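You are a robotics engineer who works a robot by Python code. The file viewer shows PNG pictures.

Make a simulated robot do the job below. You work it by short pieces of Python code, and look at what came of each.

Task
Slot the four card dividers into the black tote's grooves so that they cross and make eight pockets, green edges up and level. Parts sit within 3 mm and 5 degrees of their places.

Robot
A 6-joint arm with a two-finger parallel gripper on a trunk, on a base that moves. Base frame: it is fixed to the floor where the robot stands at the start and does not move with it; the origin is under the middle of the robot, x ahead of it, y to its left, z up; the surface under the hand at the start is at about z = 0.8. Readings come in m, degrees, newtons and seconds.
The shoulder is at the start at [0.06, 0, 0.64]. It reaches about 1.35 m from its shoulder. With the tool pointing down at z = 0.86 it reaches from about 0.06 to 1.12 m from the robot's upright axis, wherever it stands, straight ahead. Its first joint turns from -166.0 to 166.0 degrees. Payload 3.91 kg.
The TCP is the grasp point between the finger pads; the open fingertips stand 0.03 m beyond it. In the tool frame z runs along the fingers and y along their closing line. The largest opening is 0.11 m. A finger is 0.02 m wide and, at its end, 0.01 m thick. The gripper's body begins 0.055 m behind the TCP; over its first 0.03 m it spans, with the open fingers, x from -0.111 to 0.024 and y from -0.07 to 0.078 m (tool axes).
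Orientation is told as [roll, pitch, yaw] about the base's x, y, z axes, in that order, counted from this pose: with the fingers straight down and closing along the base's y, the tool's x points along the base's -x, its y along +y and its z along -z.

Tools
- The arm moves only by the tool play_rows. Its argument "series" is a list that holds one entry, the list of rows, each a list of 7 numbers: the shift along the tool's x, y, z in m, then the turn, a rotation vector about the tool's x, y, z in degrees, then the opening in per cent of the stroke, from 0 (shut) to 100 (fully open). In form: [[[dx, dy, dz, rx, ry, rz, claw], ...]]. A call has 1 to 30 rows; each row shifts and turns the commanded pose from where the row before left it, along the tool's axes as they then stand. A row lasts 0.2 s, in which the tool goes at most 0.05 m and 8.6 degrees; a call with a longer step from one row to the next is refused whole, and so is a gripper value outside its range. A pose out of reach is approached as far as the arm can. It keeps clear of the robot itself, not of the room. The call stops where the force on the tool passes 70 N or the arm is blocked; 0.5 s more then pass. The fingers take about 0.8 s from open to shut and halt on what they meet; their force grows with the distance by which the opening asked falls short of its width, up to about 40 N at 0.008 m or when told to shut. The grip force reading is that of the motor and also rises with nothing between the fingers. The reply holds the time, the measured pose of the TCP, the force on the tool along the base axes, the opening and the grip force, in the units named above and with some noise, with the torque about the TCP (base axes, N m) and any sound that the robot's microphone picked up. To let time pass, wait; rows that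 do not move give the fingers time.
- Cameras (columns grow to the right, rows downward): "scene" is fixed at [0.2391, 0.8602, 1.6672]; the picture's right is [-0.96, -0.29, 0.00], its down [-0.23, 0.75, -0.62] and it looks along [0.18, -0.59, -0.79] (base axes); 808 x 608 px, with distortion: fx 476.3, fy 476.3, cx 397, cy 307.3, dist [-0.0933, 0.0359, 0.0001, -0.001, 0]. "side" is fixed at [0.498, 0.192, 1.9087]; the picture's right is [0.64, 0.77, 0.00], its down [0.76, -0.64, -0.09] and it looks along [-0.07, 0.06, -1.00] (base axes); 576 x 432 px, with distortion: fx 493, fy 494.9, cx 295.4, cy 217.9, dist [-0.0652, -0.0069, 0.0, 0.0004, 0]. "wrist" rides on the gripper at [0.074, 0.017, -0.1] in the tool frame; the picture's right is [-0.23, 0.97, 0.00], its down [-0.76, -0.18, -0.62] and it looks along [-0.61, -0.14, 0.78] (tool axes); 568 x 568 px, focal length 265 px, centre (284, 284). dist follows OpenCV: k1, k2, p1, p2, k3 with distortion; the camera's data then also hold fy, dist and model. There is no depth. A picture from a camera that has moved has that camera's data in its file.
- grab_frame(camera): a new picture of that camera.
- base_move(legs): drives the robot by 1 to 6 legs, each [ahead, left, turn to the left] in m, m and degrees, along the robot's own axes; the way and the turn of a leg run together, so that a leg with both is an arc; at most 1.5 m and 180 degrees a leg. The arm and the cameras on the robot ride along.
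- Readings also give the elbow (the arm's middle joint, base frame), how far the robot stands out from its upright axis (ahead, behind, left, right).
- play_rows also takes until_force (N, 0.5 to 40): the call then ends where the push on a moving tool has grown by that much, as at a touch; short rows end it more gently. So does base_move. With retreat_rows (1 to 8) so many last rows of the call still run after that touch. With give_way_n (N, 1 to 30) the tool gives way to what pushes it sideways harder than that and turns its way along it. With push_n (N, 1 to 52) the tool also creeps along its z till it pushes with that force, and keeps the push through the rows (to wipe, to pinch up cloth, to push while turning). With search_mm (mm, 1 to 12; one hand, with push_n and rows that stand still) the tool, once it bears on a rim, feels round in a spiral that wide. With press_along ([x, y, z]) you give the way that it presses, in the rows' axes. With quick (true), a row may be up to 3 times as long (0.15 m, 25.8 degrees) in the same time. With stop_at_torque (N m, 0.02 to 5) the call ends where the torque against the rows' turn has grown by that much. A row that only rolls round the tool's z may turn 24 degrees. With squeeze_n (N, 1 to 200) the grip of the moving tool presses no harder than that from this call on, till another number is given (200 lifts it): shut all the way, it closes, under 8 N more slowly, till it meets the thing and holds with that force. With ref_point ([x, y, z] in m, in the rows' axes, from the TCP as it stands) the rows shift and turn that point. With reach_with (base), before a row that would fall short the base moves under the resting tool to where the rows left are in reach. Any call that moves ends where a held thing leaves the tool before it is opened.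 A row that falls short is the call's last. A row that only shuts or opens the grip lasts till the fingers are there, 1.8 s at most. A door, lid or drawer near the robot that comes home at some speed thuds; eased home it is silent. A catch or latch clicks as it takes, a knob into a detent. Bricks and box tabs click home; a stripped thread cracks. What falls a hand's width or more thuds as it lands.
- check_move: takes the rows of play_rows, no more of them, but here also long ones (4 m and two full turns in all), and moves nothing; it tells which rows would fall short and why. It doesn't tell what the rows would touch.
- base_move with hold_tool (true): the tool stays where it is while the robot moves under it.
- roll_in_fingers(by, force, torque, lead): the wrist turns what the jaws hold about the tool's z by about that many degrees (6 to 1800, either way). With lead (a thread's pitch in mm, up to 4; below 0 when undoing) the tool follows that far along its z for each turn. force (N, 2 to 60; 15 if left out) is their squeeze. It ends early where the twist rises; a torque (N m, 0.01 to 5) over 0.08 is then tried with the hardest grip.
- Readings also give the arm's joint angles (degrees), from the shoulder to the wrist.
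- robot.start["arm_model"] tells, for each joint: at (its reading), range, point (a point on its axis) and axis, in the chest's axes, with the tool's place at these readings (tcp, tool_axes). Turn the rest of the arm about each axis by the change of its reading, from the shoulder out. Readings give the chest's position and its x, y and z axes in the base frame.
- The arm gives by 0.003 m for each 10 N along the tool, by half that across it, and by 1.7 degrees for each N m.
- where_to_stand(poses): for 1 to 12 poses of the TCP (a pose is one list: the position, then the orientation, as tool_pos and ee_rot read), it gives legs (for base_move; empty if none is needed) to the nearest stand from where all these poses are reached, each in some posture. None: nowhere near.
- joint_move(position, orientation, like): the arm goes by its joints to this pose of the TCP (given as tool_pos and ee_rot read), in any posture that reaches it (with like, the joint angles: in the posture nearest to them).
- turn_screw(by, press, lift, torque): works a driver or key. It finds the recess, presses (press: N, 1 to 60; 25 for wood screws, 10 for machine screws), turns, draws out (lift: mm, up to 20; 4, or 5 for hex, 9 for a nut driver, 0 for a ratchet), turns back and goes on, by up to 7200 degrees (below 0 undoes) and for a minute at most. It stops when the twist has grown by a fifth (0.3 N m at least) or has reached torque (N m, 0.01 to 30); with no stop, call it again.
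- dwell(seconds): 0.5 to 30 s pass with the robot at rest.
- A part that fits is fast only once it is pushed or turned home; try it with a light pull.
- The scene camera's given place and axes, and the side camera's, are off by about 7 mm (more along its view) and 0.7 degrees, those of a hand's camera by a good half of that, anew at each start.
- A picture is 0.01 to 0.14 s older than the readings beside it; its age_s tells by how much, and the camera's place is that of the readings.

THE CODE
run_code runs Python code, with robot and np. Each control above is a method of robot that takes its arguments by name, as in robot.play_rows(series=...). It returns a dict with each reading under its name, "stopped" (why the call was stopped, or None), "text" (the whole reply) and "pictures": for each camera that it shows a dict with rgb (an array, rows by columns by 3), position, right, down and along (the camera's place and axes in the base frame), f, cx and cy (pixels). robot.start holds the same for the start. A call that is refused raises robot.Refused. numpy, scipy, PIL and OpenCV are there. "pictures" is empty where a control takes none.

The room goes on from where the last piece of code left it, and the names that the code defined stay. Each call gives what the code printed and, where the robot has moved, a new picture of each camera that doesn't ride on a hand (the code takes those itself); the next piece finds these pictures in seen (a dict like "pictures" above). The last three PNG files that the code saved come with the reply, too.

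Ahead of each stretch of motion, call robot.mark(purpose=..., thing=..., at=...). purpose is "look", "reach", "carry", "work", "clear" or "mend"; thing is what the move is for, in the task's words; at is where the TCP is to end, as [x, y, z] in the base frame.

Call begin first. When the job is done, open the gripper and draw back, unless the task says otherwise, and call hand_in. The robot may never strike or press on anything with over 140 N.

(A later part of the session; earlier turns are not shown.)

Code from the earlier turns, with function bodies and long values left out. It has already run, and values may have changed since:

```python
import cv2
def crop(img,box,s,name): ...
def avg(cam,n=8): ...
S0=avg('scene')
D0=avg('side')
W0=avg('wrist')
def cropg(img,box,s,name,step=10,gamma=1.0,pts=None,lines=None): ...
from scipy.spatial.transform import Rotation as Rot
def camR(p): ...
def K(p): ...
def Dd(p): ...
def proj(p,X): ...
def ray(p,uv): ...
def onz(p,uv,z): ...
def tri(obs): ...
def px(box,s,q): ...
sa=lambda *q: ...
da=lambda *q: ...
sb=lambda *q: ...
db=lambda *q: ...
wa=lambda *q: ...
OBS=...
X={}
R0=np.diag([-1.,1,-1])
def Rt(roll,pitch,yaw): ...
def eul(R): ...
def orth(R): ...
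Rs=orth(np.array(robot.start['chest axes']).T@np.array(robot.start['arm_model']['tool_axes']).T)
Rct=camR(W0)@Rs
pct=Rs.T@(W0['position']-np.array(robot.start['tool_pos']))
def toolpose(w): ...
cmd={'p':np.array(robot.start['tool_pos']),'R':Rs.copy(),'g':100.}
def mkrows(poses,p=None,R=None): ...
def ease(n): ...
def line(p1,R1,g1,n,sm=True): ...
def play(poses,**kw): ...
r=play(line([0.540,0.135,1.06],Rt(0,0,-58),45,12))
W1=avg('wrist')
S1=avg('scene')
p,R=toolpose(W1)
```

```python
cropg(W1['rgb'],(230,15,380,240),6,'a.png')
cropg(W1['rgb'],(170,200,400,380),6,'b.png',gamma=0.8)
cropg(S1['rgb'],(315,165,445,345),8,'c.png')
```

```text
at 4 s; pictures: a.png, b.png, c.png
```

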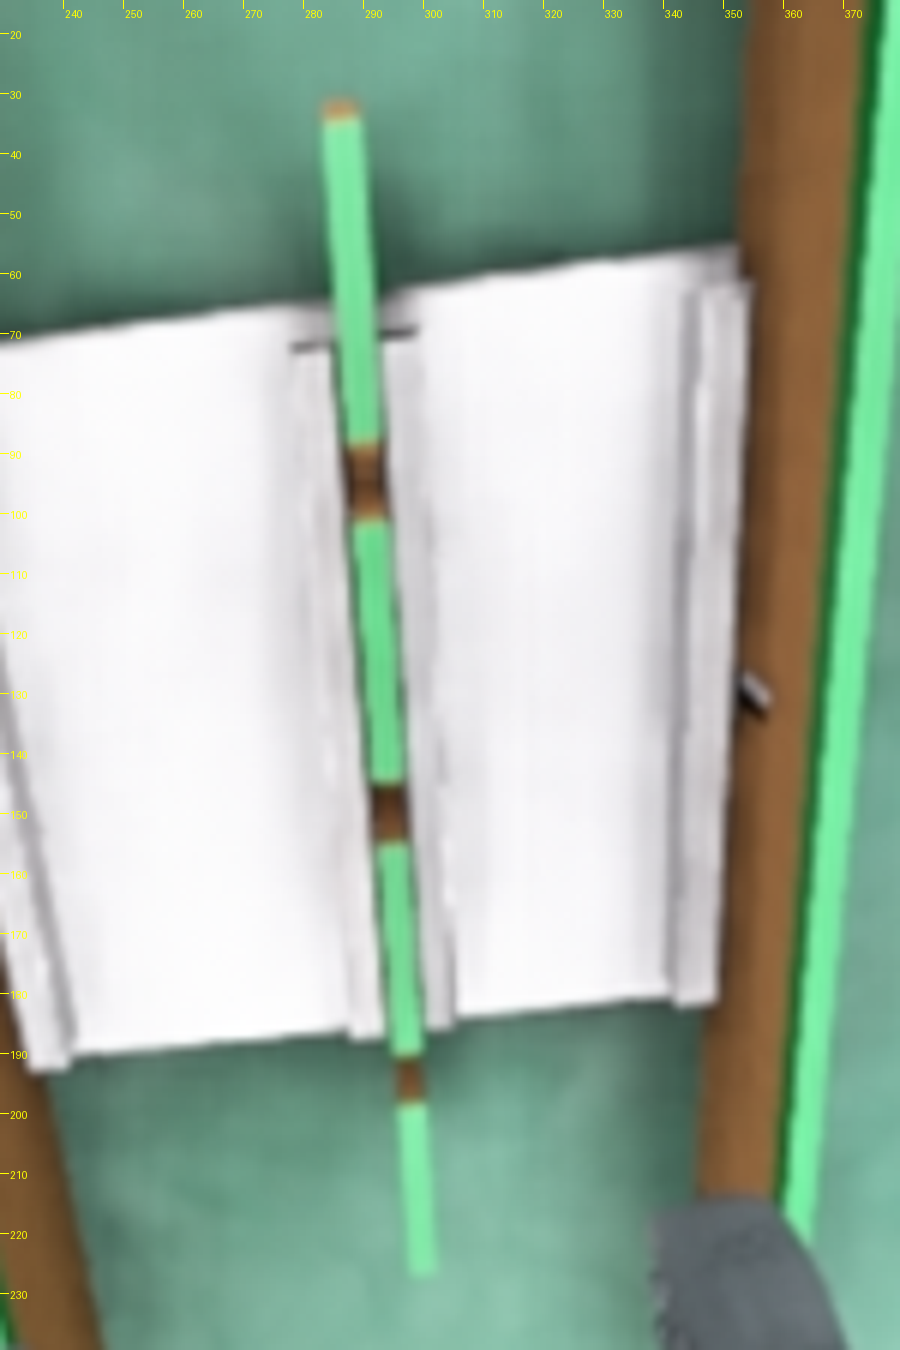

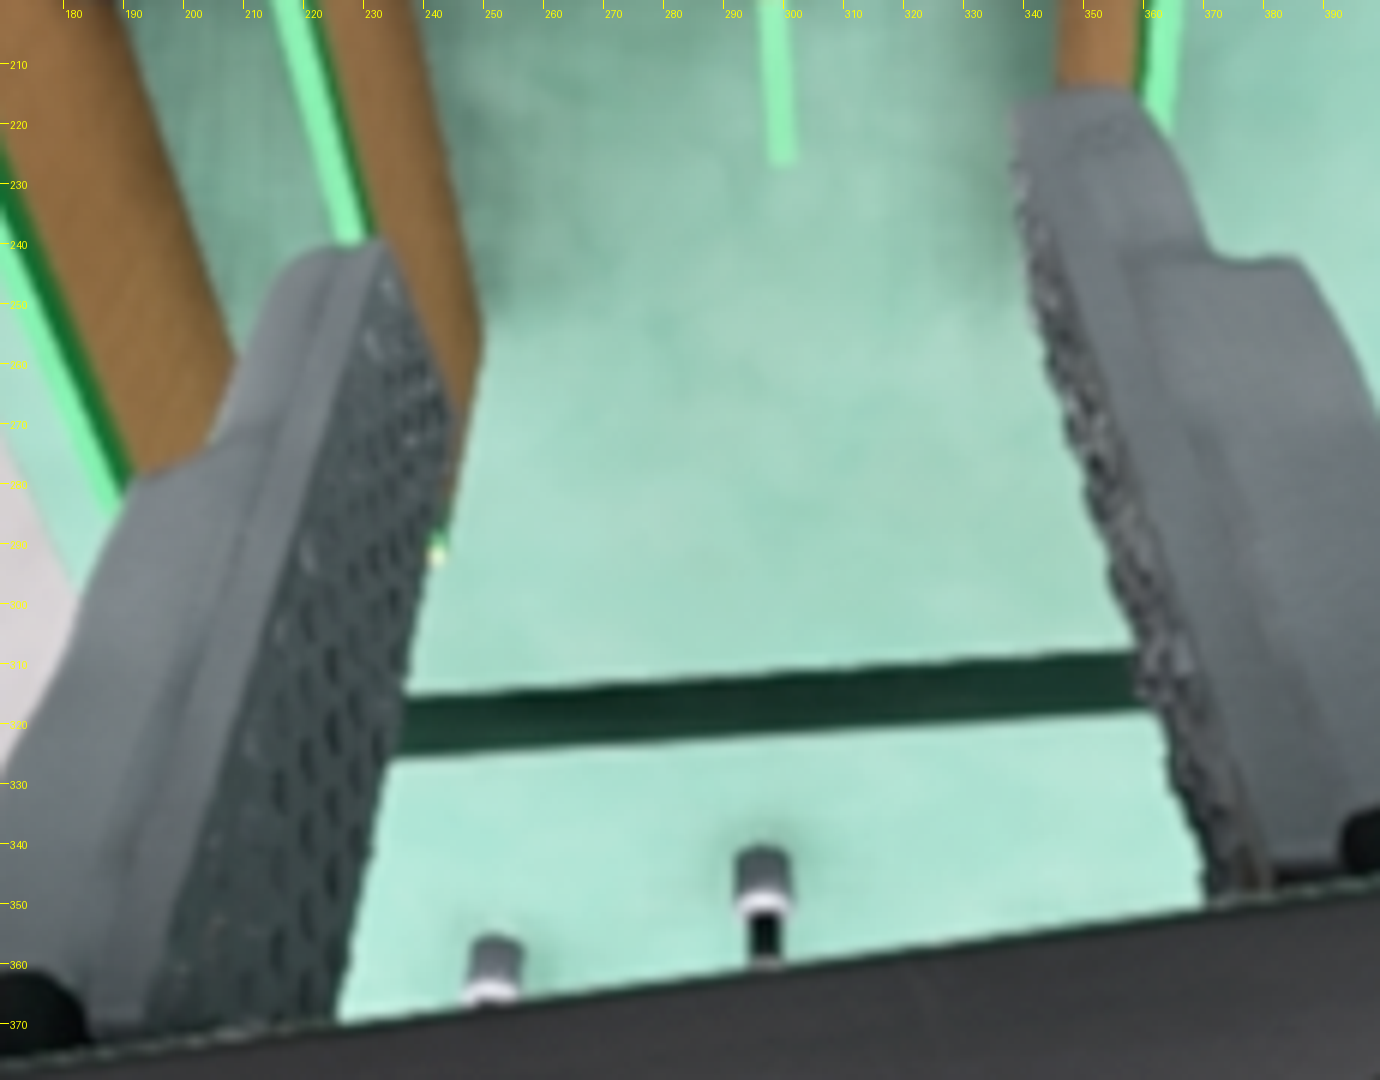

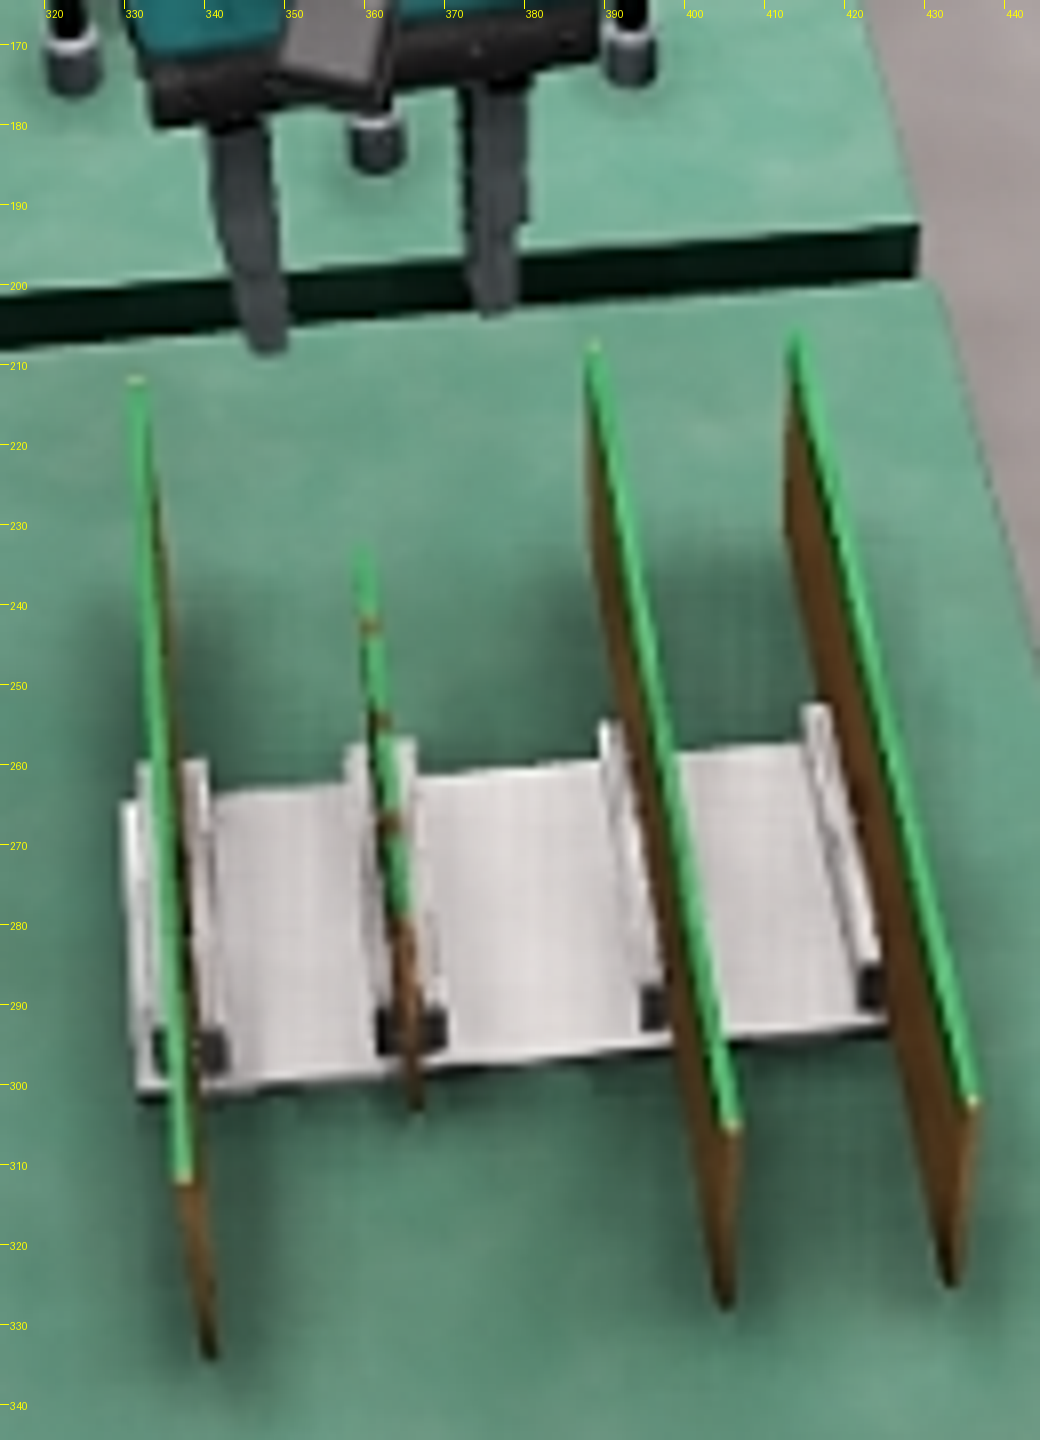

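```python
from scipy.optimize import least_squares
PAR={} # name:(init,sigma or None)
def par(n,v,s=None): PAR[n]=[np.atleast_1d(np.array(v,float)),None if s is None else np.broadcast_to(np.array(s,float),np.atleast_1d(v).shape).copy()]
VAL={}
dg=np.pi/180
par('he',np.zeros(6),[.004]*3+[.4*dg]*3); par('scene',np.zeros(6),[.007,.007,.012]+[.7*dg]*3); par('side',np.zeros(6),[.007,.007,.012]+[.7*dg]*3)
WF={}
def addW(n,w): WF[n]=w; par('e'+n,np.zeros(6),[.0005]*3+[.05*dg]*3)
addW('W0',W0);addW('W1',W1)
def rv(v): return cv2.Rodrigues(np.array(v,float))[0]
def tp(V,n):
    p,R=toolpose(WF[n]); e=V.get('e'+n,np.zeros(6)); return p+e[:3],rv(e[3:])@R
def mk(base,pos,R):
    c=dict(base); c['position']=pos; c['right'],c['down'],c['along']=R; return c
def wcam(V,p,R,base=None):
    h=V['he']; c=mk(base if base is not None else W0,p+R@(pct+Rct.T@h[:3]),rv(h[3:])@Rct@R.T); c['cx']=c['cy']=283.5; return c
def cam(V,n):
    if n in('scene','side'):
        b=S0 if n=='scene' else D0; R=camR(b); h=V[n]; return mk(b,b['position']+R.T@h[:3],rv(h[3:])@R)
    return wcam(V,*tp(V,n),WF[n])
OB=[] # (cam, label, fn, uv, sigma)
def ob(c,l,fn,uv,s=0.5): OB.append((c,l,fn,np.array(uv,float),s))
def fproj(c,R,X):
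    q=R@(X-c['position']); x,y=q[0]/q[2],q[1]/q[2]
    if 'dist' in c:
        k1,k2,p1,p2,k3=c['dist']; r2=x*x+y*y; a=1+k1*r2+k2*r2*r2
        x,y=x*a+2*p1*x*y+p2*(r2+2*x*x),y*a+p1*(r2+2*y*y)+2*p2*x*y
    return np.array([c['f']*x+c['cx'],c.get('fy',c['f'])*y+c['cy']])
LB=[] # line obs: (cam,label,fnA,fnB,uv,sigma): pixel lies on the projected line
EX=[] # extra residual functions
def solve(show=1.5):
    names=list(PAR); sz=[len(PAR[n][0]) for n in names]; off=np.cumsum([0]+sz)
    x0=np.concatenate([VAL.get(n,PAR[n][0]) if len(VAL.get(n,PAR[n][0]))==len(PAR[n][0]) else PAR[n][0] for n in names])
    un=lambda x:{n:x[off[i]:off[i+1]] for i,n in enumerate(names)}
    def res(x):
        V=un(x); C={}
        for n in set([o[0] for o in OB]+[o[0] for o in LB]):
            c=cam(V,n); C[n]=(c,np.array([c['right'],c['down'],c['along']]))
        r=[(fproj(*C[c],fn(V))-uv)/s for c,l,fn,uv,s in OB]
        for c,l,fa,fb,uv,s in LB:
            a,b=fproj(*C[c],fa(V)),fproj(*C[c],fb(V)); d=(b-a)/np.linalg.norm(b-a)
            r.append([(d[0]*(uv[1]-a[1])-d[1]*(uv[0]-a[0]))/s])
        r+=[np.atleast_1d(f(V)) for f in EX]
        r+=[(V[n]-PAR[n][0])/PAR[n][1] for n in names if PAR[n][1] is not None]
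        return np.concatenate(r)
    s=least_squares(res,x0,x_scale=0.01,loss='soft_l1',f_scale=2.0)
    VAL.update(un(s.x)); cov=np.linalg.pinv(s.jac.T@s.jac); global SD; SD=un(np.sqrt(np.diag(cov)))
    for i,o in enumerate(OB):
        e=s.fun[2*i:2*i+2]
        if np.abs(e).max()>show: print('  res',o[0],o[1],np.round(e*o[4],2))
    for i,o in enumerate(LB):
        e=s.fun[2*len(OB)+i]
        if abs(e)>show: print('  lres',o[0],o[1],np.round(e*o[5],2))
    print('cost',s.cost,'n',len(s.fun)-len(x0))
def rep(*ns):
    for n in ns: print(n,VAL[n],'+-',SD[n])
def ax(a): return np.array([np.cos(a),np.sin(a),0]),np.array([-np.sin(a),np.cos(a),0])
Z=np.array([0,0,1.])
# dividers in rack: x,y,angle
par('S',[.533,.163,114*dg]);par('L1',[.40,.10,114*dg]);par('L2',[.46,.13,114*dg]);par('L3',[.595,.19,114*dg])
par('ztop',.887);par('Ls',.152);par('Ll',.32);par('pitch',.039);par('H',.08);par('ztab',.8,.01)
def dv(n,f,dz=0):
    def fn(V):
        u,v=ax(V[n][2]); s=f(V) if callable(f) else f*V['Ls' if n=='S' else 'Ll'][0]/2
        return np.array([V[n][0],V[n][1],V['ztop'][0]-dz*V['H'][0]])+u*s
    return fn
notch=lambda k:dv('S',lambda V:k*V['pitch'][0])
s1=lambda *q:px((315,165),8,q); w1=lambda *q:px((230,15),6,q); w1b=lambda *q:px((170,200),6,q); w0=lambda *q:px((330,0),5,q); w1f=lambda *q:px((0,0),3,q)
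for n,a,b,c,d in [('L1',s1(972,1101),s1(795,335),da(481,70),da(70,910)),('L2',s1(732,1125),s1(594,345),da(648,149),da(240,995)),('L3',s1(183,1180),s1(135,378),da(1021,331),da(621,1184)),('S',s1(402,918),s1(361,546),da(750,467),da(558,873))]:
    ob('scene',n+'a',dv(n,1),a);ob('scene',n+'b',dv(n,-1),b);ob('side',n+'a',dv(n,1),c);ob('side',n+'b',dv(n,-1),d)
for k,a,b,c in [(1,s1(390,824),da(702,565),w1(367,480)),(0,s1(380,722),da(652,669),w1(389,813)),(-1,s1(370,626),da(602,774),w1(409,1080))]:
    ob('scene','n%d'%k,notch(k),a);ob('side','n%d'%k,notch(k),b,.4);ob('W1','n%d'%k,notch(k),c)
ob('W0','n-1',notch(-1),w0(915,182),.8)
ob('W1','Sa',dv('S',1),w1(342,120));ob('W1','Sb',dv('S',-1),w1(423,1277))
ob('W0','Sb',dv('S',-1),w0(720,326),.7);ob('W0','L2b',dv('L2',-1),w0(151,257),.7);ob('W0','L3b',dv('L3',-1),w0(425,863),.7)
ob('W1','L2b',dv('L2',-1),w1b(436,563),.8)
ob('W0','Sb_bot',dv('S',-1,1),w0(530,336),1);ob('W0','L2b_bot',dv('L2',-1,1),w0(80,274),1);ob('W0','L3b_bot',dv('L3',-1,1),w0(323,776),1)
ob('W1','L2b_bot',dv('L2',-1,1),w1b(475,340),1.2)
for n,a in [('L1',s1(951,1287)),('L2',s1(726,1311)),('L3',s1(210,1361)),('S',s1(416,1112))]: ob('scene',n+'a_bot',dv(n,1,1),a,.8)
par('tc',[.455,-.203]); tcf=lambda V:np.r_[V['tc'],V['ztab']]
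ob('scene','tc',tcf,s1(932,278),.7);ob('W0','tc',tcf,wa(379,50),1);ob('side','tc',tcf,[146,369.5],1)
par('tc2',[.47,-.22,.82]); ob('scene','tc2',lambda V:V['tc2'],s1(920,224),.5);ob('W0','tc2',lambda V:V['tc2'],wa(345,96),1)
# finger tips
par('fing',[0.009,0.03,0.0],[.001,.001,.0007])
def fg(n,sx,sy,w,t=0):
    def fn(V):
        p,R=tp(V,n); f=V['fing']; return p+R@np.array([sx*f[0],sy*(w/2+f[2]+t),f[1]])
    return fn
ob('W1','f',fg('W1',1,-1,.0497),w1b(383,238),1);ob('W1','f',fg('W1',1,1,.0497),w1b(1010,102),1);ob('W1','f',fg('W1',-1,-1,.0497),w1b(455,415),1.5)
ob('W0','f',fg('W0',1,-1,.11),wa(359,502),1);ob('W0','f',fg('W0',1,1,.11),wa(809,405),1);ob('W0','f',fg('W0',-1,-1,.11),wa(391,558),1.5);ob('W0','f',fg('W0',-1,1,.11),wa(806,475),1.5)
s0=lambda *q:px((300,0),8,q)
ob('scene','f',fg('W1',1,1,.0497,.004),s1(267,357),.8);ob('scene','f',fg('W1',1,-1,.0497,.004),s1(494,320),.8)
ob('scene','f',fg('W0',0,1,.11,.008),s0(518,924),.8);ob('scene','f',fg('W0',0,-1,.11),s0(655,730),.8)
solve(); rep(*[n for n in PAR])
```

```text
res scene L1b [-0.   -0.79]
cost 18.41496550116635 n 90
he [-0.0016 -0.0024  0.0144  0.0053  0.0056 -0.004 ] +- [0.0006 0.0008 0.0015 0.0035 0.0037 0.0031]
scene [ 0.0015 -0.0015 -0.0041 -0.0047  0.0054  0.0111] +- [0.0042 0.0042 0.0054 0.0041 0.0039 0.0035]
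side [ 0.0051 -0.0018 -0.001  -0.0045 -0.0039  0.0018] +- [0.0061 0.0058 0.0045 0.0059 0.006  0.0039]
eW0 [ 0.      0.      0.0001  0.0001 -0.0001 -0.0001] +- [0.0005 0.0005 0.0005 0.0009 0.0009 0.0009]
eW1 [-0.     -0.     -0.0001 -0.      0.0001 -0.    ] +- [0.0005 0.0005 0.0005 0.0009 0.0009 0.0009]
S [0.5412 0.1494 1.9971] +- [0.0007 0.0008 0.004 ]
L1 [0.4112 0.0901 1.9977] +- [0.0012 0.0013 0.0048]
L2 [0.4693 0.1163 1.9978] +- [0.001  0.001  0.0041]
L3 [0.5998 0.1755 1.9997] +- [0.0009 0.001  0.0044]
ztop [0.8958] +- [0.0018]
Ls [0.1495] +- [0.0008]
Ll [0.317] +- [0.0014]
pitch [0.0398] +- [0.0003]
H [0.083] +- [0.0014]
ztab [0.8056] +- [0.0038]
tc [ 0.4656 -0.2021] +- [0.0017 0.0022]
tc2 [ 0.4787 -0.2324  0.8043] +- [0.0017 0.0026 0.0038]
fing [0.0092 0.0297 0.0009] +- [0.0003 0.001  0.0004]
at 4 s; pictures: none, as the robot has not moved
```

```python
par('he',np.zeros(6),[.004,.004,.01]+[.4*dg]*3)
par('fing',[0.009,0.03,0.0],[.003,.02,.002])
solve(); rep('he','S','ztop','Ls','Ll','pitch','H','ztab','fing')
par('fing',[0.009,0.03,0.0],[.001,.001,.0007])
solve(); rep('he','S','ztop','Ls','Ll','pitch','H','ztab','fing')
for n,img in (('W0',S0),('W1',S1)):
    c=cam(VAL,n); p,R=tp(VAL,n); print(R.T@(c['position']-p), proj(cam(VAL,'scene'),[c['position'],WF[n]['position']]))
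cropg(S0['rgb'],(340,10,430,130),8,'a.png',gamma=.6,pts=proj(cam(VAL,'scene'),[cam(VAL,'W0')['position'],W0['position']]))
```

```text
res scene L1b [-0.   -0.78]
cost 14.238550035829917 n 90
he [-0.0016 -0.0015  0.0131  0.0055  0.0057 -0.0041] +- [0.0006 0.0027 0.0037 0.0035 0.0037 0.0031]
S [0.5412 0.1495 1.997 ] +- [0.0007 0.0008 0.004 ]
ztop [0.8972] +- [0.0047]
Ls [0.1495] +- [0.0008]
Ll [0.317] +- [0.0014]
pitch [0.0398] +- [0.0003]
H [0.083] +- [0.0014]
ztab [0.807] +- [0.0058]
fing [0.0093 0.0283 0.001 ] +- [0.0003 0.0045 0.0005]
  res scene L1b [-0.01 -0.78]
cost 15.005154016071238 n 90
he [-0.0016 -0.0025  0.0151  0.005   0.0055 -0.0038] +- [0.0006 0.0008 0.0015 0.0035 0.0037 0.0031]
S [0.5413 0.1492 1.9974] +- [0.0007 0.0008 0.004 ]
ztop [0.8953] +- [0.0018]
Ls [0.1494] +- [0.0008]
Ll [0.3169] +- [0.0014]
pitch [0.0398] +- [0.0003]
H [0.083] +- [0.0014]
ztab [0.8052] +- [0.0038]
fing [0.0092 0.0299 0.0008] +- [0.0003 0.001  0.0004]
[ 0.0668  0.0137 -0.0869] [[399.8001  57.2789]
 [402.598   51.8941]]
[ 0.0668  0.0137 -0.0869] [[358.3175 177.0604]
 [356.8487 173.3568]]
at 4 s; pictures: a.png
```

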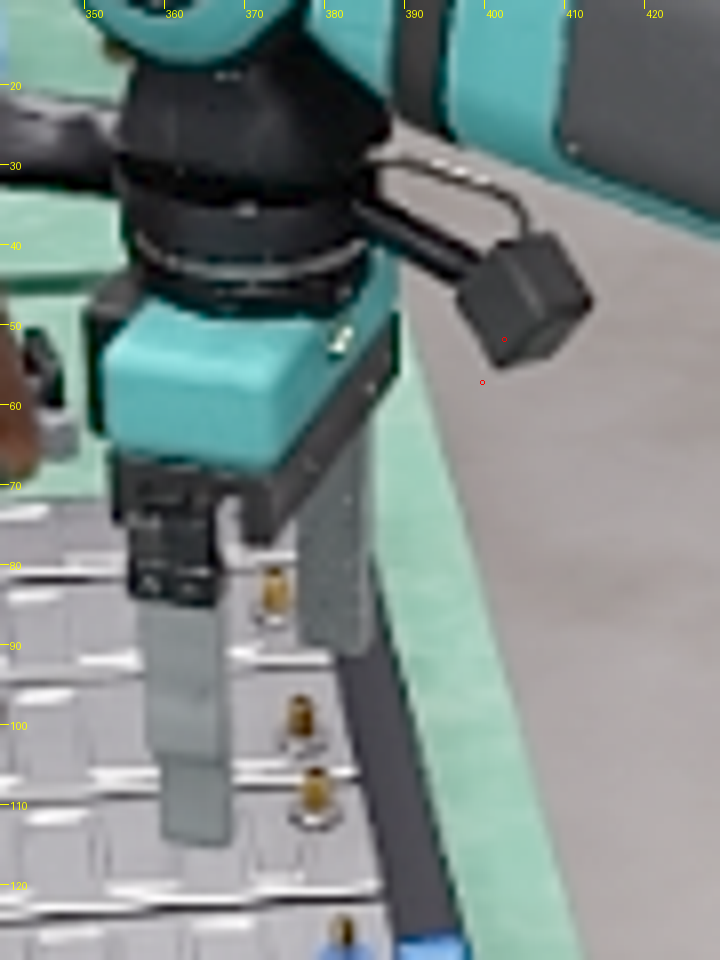

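```python
def now():
    w=robot.grab_frame(camera='wrist')['pictures']['wrist']; return toolpose(w)
def sync():
    cmd['p'],cmd['R']=now(); print('now',cmd['p'],eul(cmd['R']))
sync()
r=play(line([0.5413,0.1492,0.950],Rt(0,0,-65.56),22,7))
W2=avg('wrist');S2=avg('scene');D2=avg('side');addW('W2',W2);sync()
c=cam(VAL,'W2')
pts=proj(c,[f(VAL) for f in [dv('S',1),dv('S',-1),notch(1),notch(0),notch(-1),dv('S',1,1),dv('S',-1,1)]+[dv(n,-1,k) for n in('L1','L2','L3') for k in (0,1)]])
print(pts)
cropg(W2['rgb'],(0,0,568,400),3,'a.png',step=20,pts=pts)
cropg(S2['rgb'],(315,165,445,345),8,'b.png')
```

```text
now [0.5396 0.1348 1.0634] [ -0.2346  -0.2156 -57.9446]
stopped None pos [0.5388, 0.1497, 0.9481] rot [0.0, 0.0, -65.7] F [0.1, -0.6, -0.2] T [0.01, 0.03, 0.03] w 0.0255 gf 0.0 cmd [0.5413 0.1492 0.95  ] [ -0.     0.   -65.56]
now [0.5399 0.1486 0.95  ] [ -0.0559   0.0171 -65.6856]
[[250.3549  55.7867]
 [312.4847 311.5966]
 [272.7265 147.8981]
 [290.6355 221.6359]
 [303.6597 275.261 ]
 [263.2619  61.5161]
 [305.6413 252.3595]
 [188.0638 391.8615]
 [206.7247 329.9026]
 [247.6035 384.1603]
 [254.9741 321.9337]
 [398.6363 364.4153]
 [374.3963 302.0012]]
at 6 s; pictures: scene, side, a.png, b.png
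```

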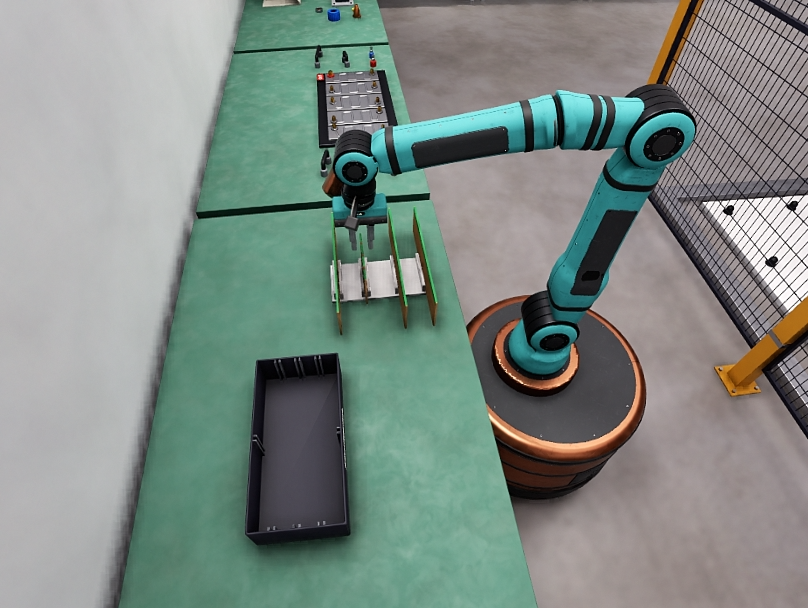

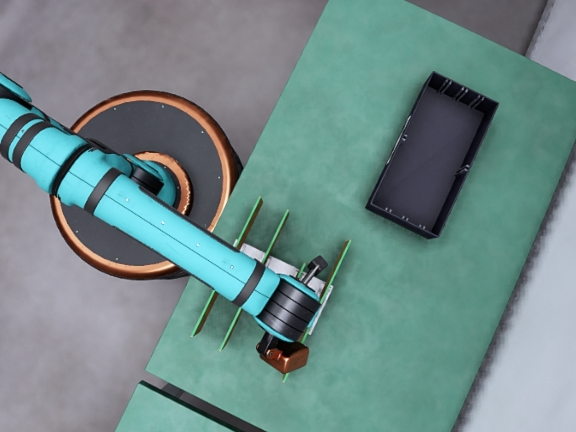

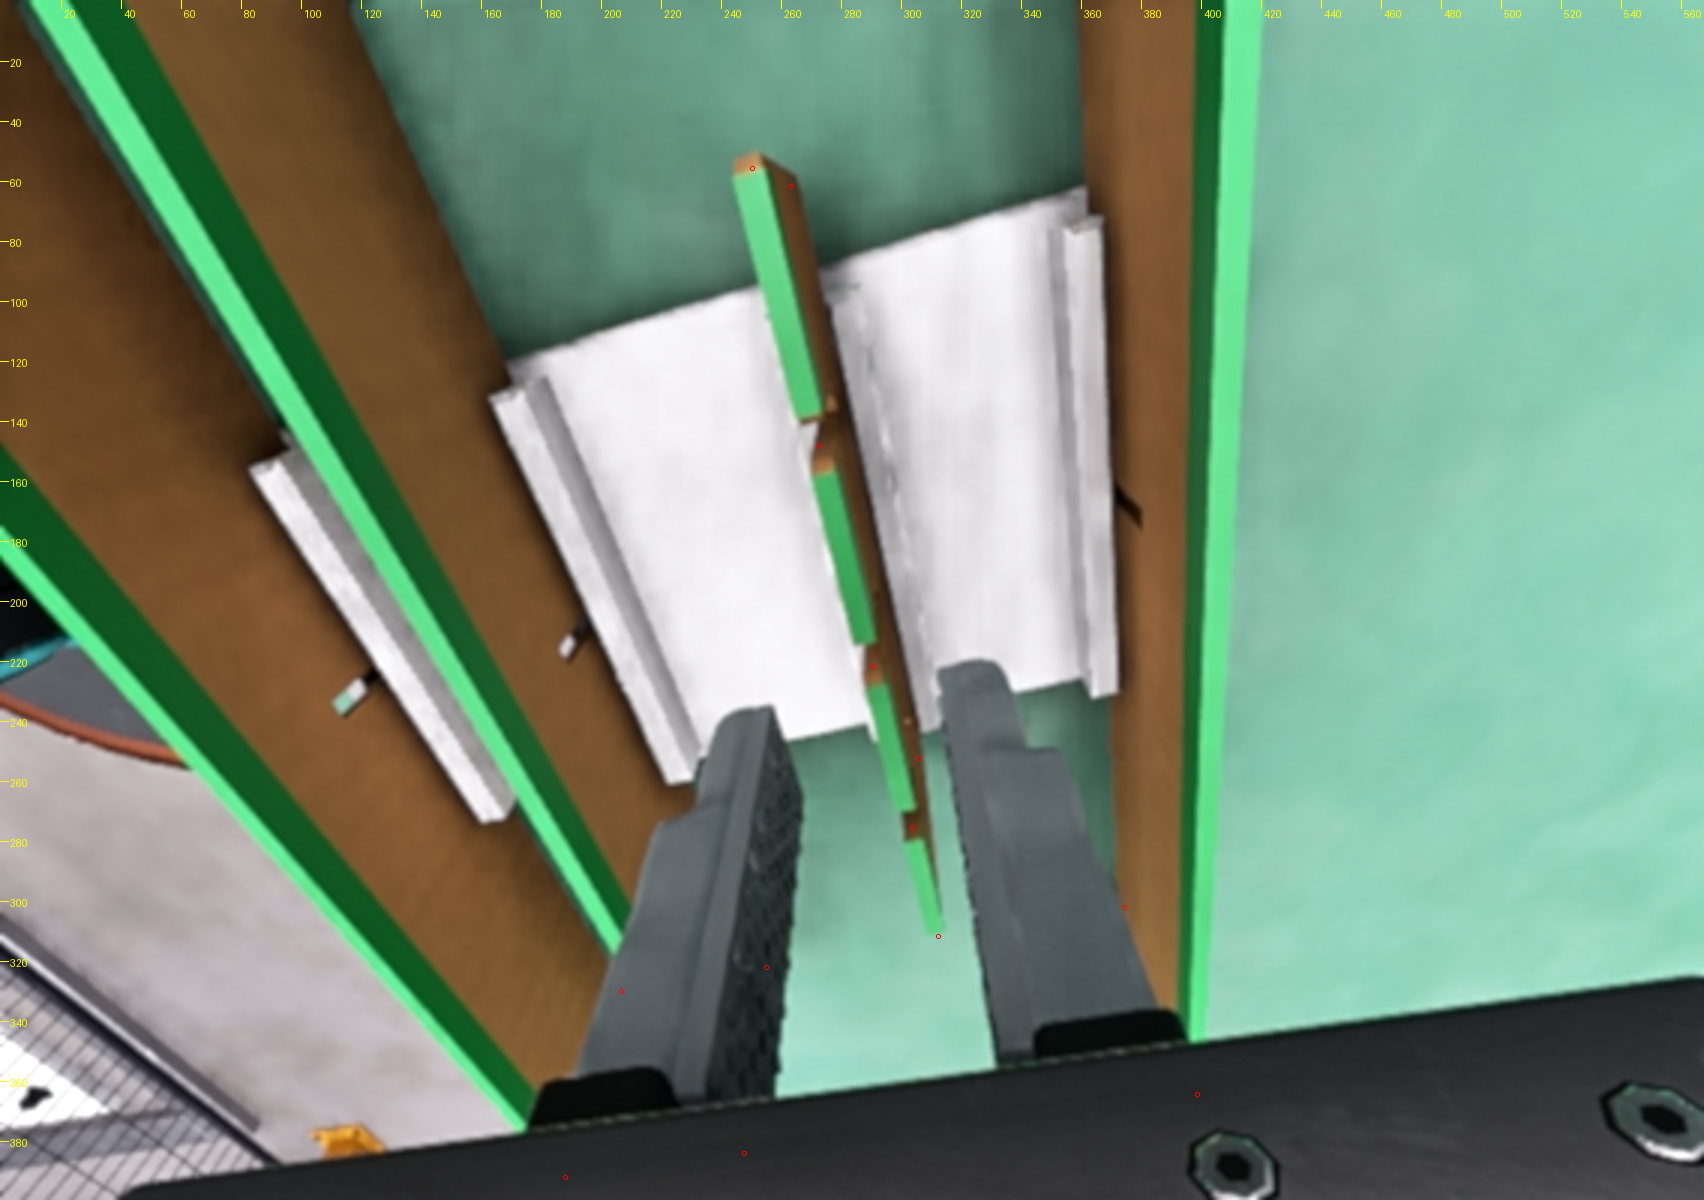

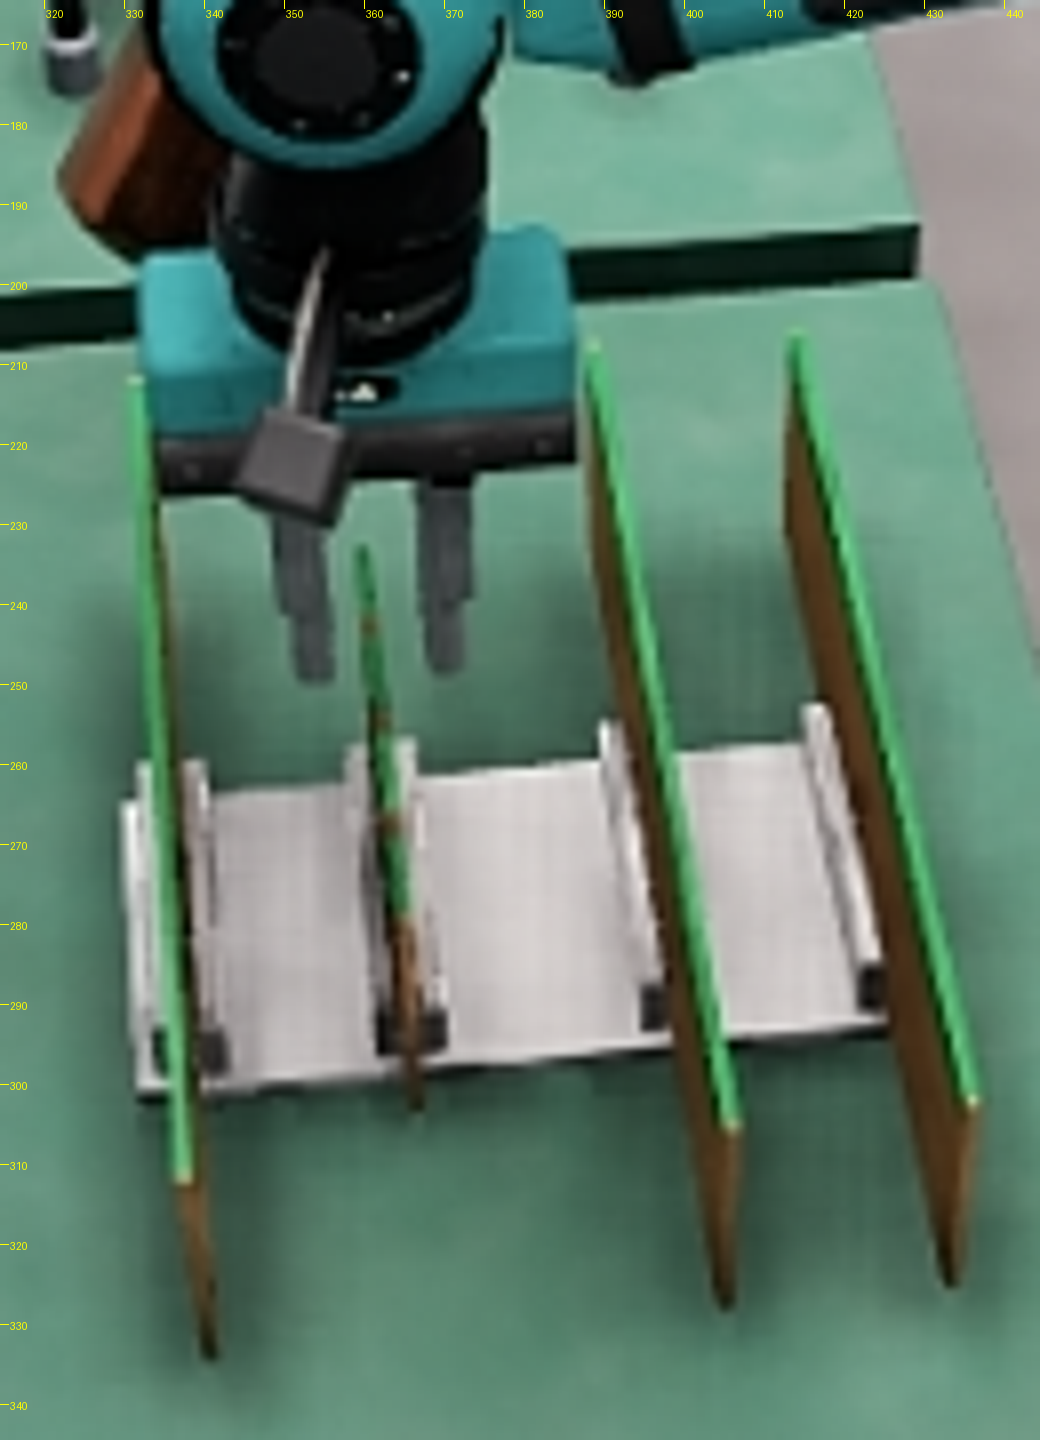

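```python
sync()
cropg(W2['rgb'],(225,40,345,180),8,'a.png')
cropg(W2['rgb'],(225,190,365,330),8,'b.png',gamma=.8)
```

```text
now [0.5399 0.1486 0.95  ] [ -0.0559   0.0171 -65.6856]
at 6 s; pictures: a.png, b.png
```

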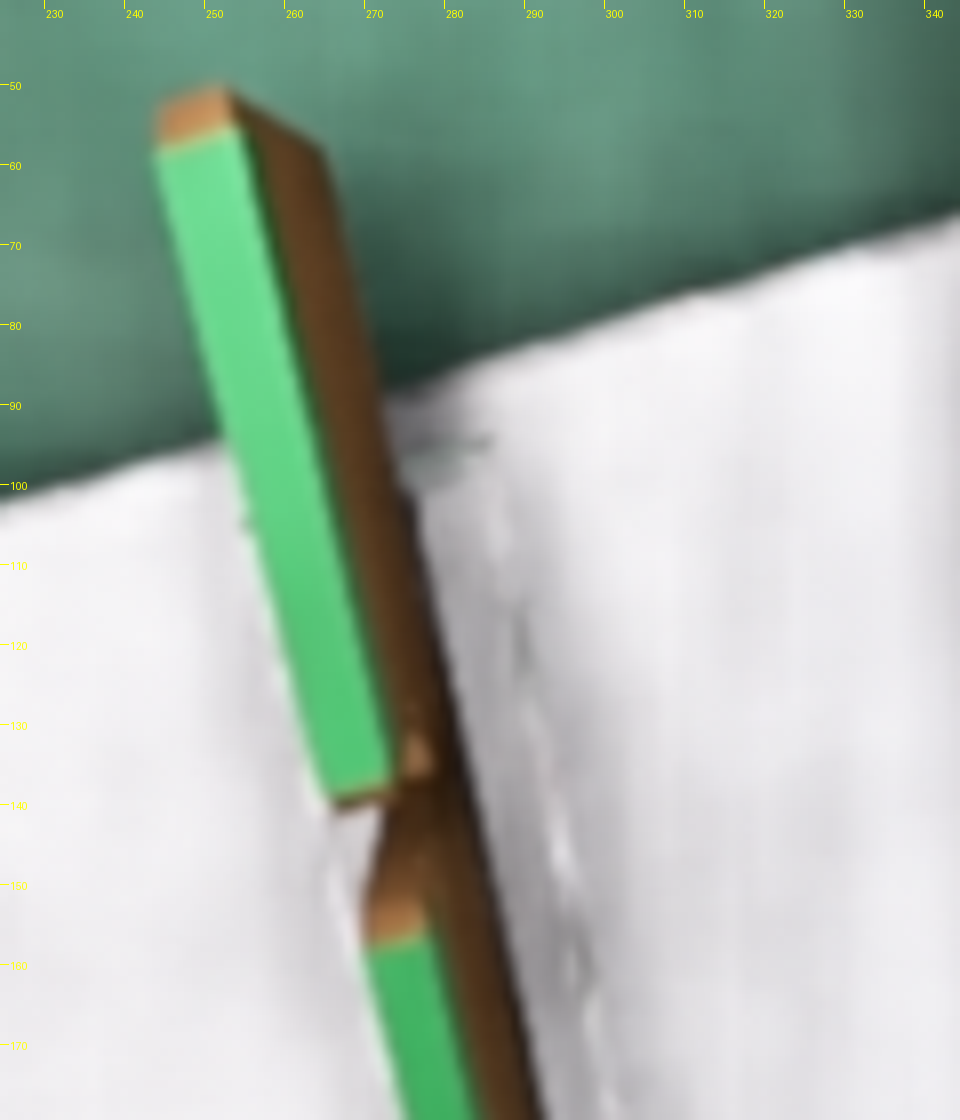

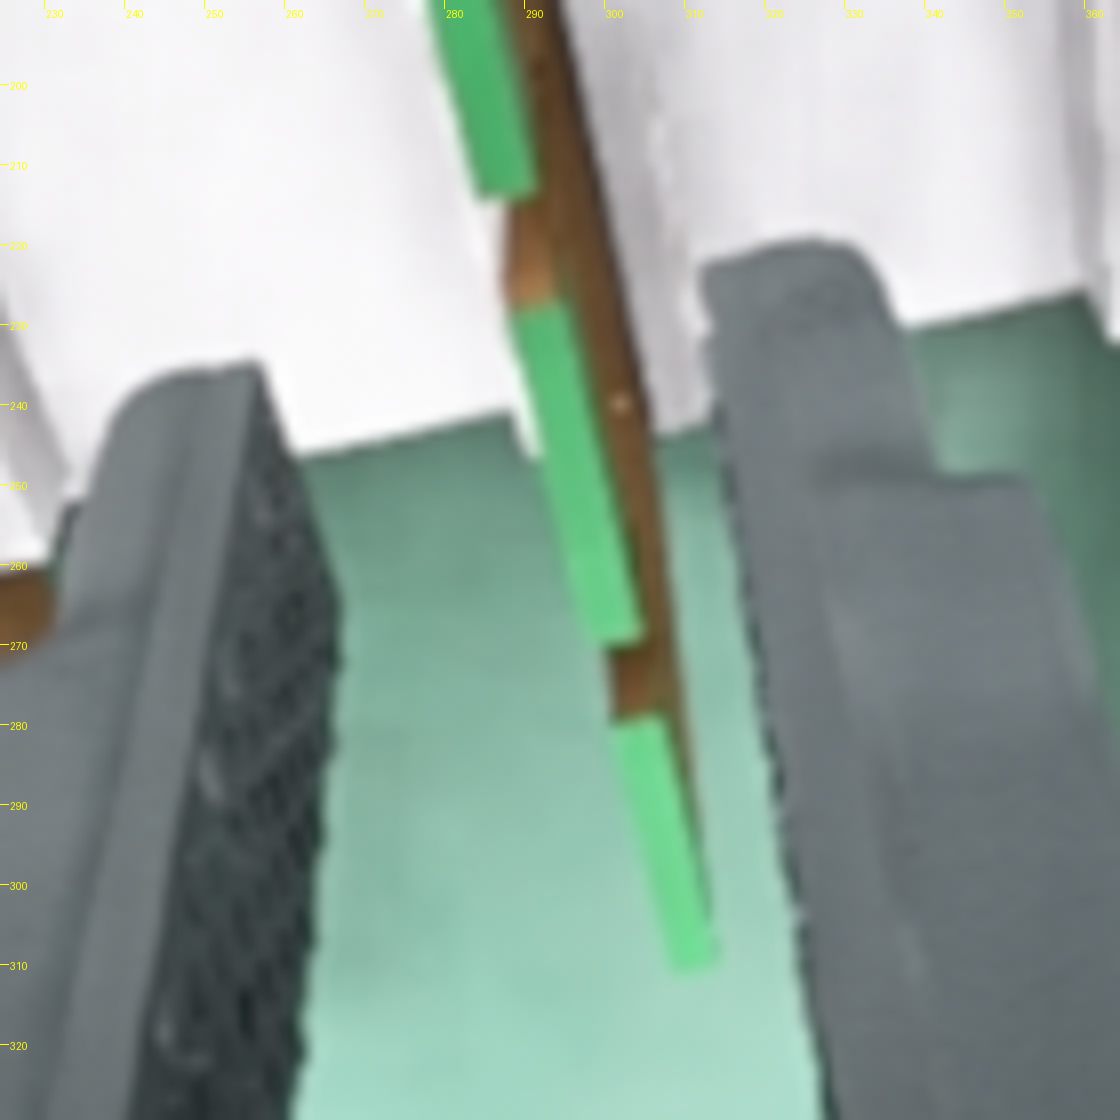

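```python
a_=lambda *q:px((225,40),8,q); b_=lambda *q:px((225,190),8,q)
par('gap',.009)
ne=lambda k,s:dv('S',lambda V:k*V['pitch'][0]+s*V['gap'][0]/2)
for fn,uv in [(dv('S',1),a_(196,139)),(ne(1,1),a_(359,788)),(ne(1,-1),a_(398,940)),(ne(0,1),b_(507,198)),(ne(0,-1),b_(539,308)),(ne(-1,1),b_(615,642)),(ne(-1,-1),b_(637,720)),(dv('S',-1),b_(696,970))]:
    ob('W2','S',fn,uv,.5)
ob('W2','f',fg('W2',1,-1,.0245),b_(260,358),1);ob('W2','f',fg('W2',1,1,.0245),b_(697,265),1);ob('W2','f',fg('W2',-1,-1,.0245),b_(343,595),1.5)
ob('scene','f',fg('W2',1,1,.0245,.004),s1(315,686),.8);ob('scene','f',fg('W2',1,-1,.0245,.004),s1(446,676),.8)
solve(); rep('he','S','L1','L2','L3','ztop','Ls','Ll','pitch','gap','H','ztab','fing','eW1','eW2')
```

```text
res scene L1b [-0.01 -0.77]
cost 18.20495141559506 n 115
he [-0.0012 -0.0025  0.014   0.0056  0.0074 -0.0029] +- [0.0005 0.0008 0.0013 0.0028 0.0033 0.0027]
S [0.5409 0.1494 1.9974] +- [0.0005 0.0006 0.0031]
L1 [0.4106 0.0899 1.9979] +- [0.001  0.0011 0.0047]
L2 [0.4688 0.1162 1.998 ] +- [0.0007 0.0009 0.004 ]
L3 [0.5995 0.1756 1.9999] +- [0.0007 0.0008 0.0042]
ztop [0.8949] +- [0.0015]
Ls [0.1498] +- [0.0007]
Ll [0.3175] +- [0.0012]
pitch [0.0399] +- [0.0002]
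gap [0.0088] +- [0.0002]
H [0.0832] +- [0.0014]
ztab [0.8047] +- [0.0037]
fing [0.0092 0.0299 0.0012] +- [0.0003 0.001  0.0003]
eW1 [-0.0001 -0.0001 -0.0003 -0.      0.0001  0.    ] +- [0.0004 0.0004 0.0005 0.0009 0.0009 0.0008]
eW2 [ 0.0001  0.0001  0.0002 -0.     -0.     -0.    ] +- [0.0004 0.0004 0.0005 0.0009 0.0009 0.0009]
at 6 s; pictures: none, as the robot has not moved
```

```python
sync()
Rg=Rt(0,0,VAL['S'][2]/dg-180); pg=np.array([VAL['S'][0],VAL['S'][1],0.892])
r=play(line(pg,Rg,14,5)+[(pg,Rg,0)])
W3=avg('wrist');addW('W3',W3);sync()
c=cam(VAL,'W3')
Sf=[dv('S',1),dv('S',-1),dv('S',1,1),dv('S',-1,1)]+[ne(k,s) for k in(1,0,-1) for s in (1,-1)]
pts=proj(c,[f(VAL) for f in Sf])
cropg(W3['rgb'],(0,0,568,400),3,'a.png',step=20,pts=pts)
```

```text
now [0.5399 0.1486 0.95  ] [ -0.0559   0.0171 -65.6856]
stopped None pos [0.5432, 0.1501, 0.8913] rot [0.0, 0.0, -65.5] F [-1.1, -0.9, 0.3] T [-0.05, 0.04, 0.03] w 0.0037 gf 40.2 cmd [0.5409 0.1494 0.892 ] [  0.       0.     -65.5565]
now [0.5416 0.1494 0.892 ] [ -0.0178  -0.0609 -65.5485]
at 7 s; pictures: scene, side, a.png
```

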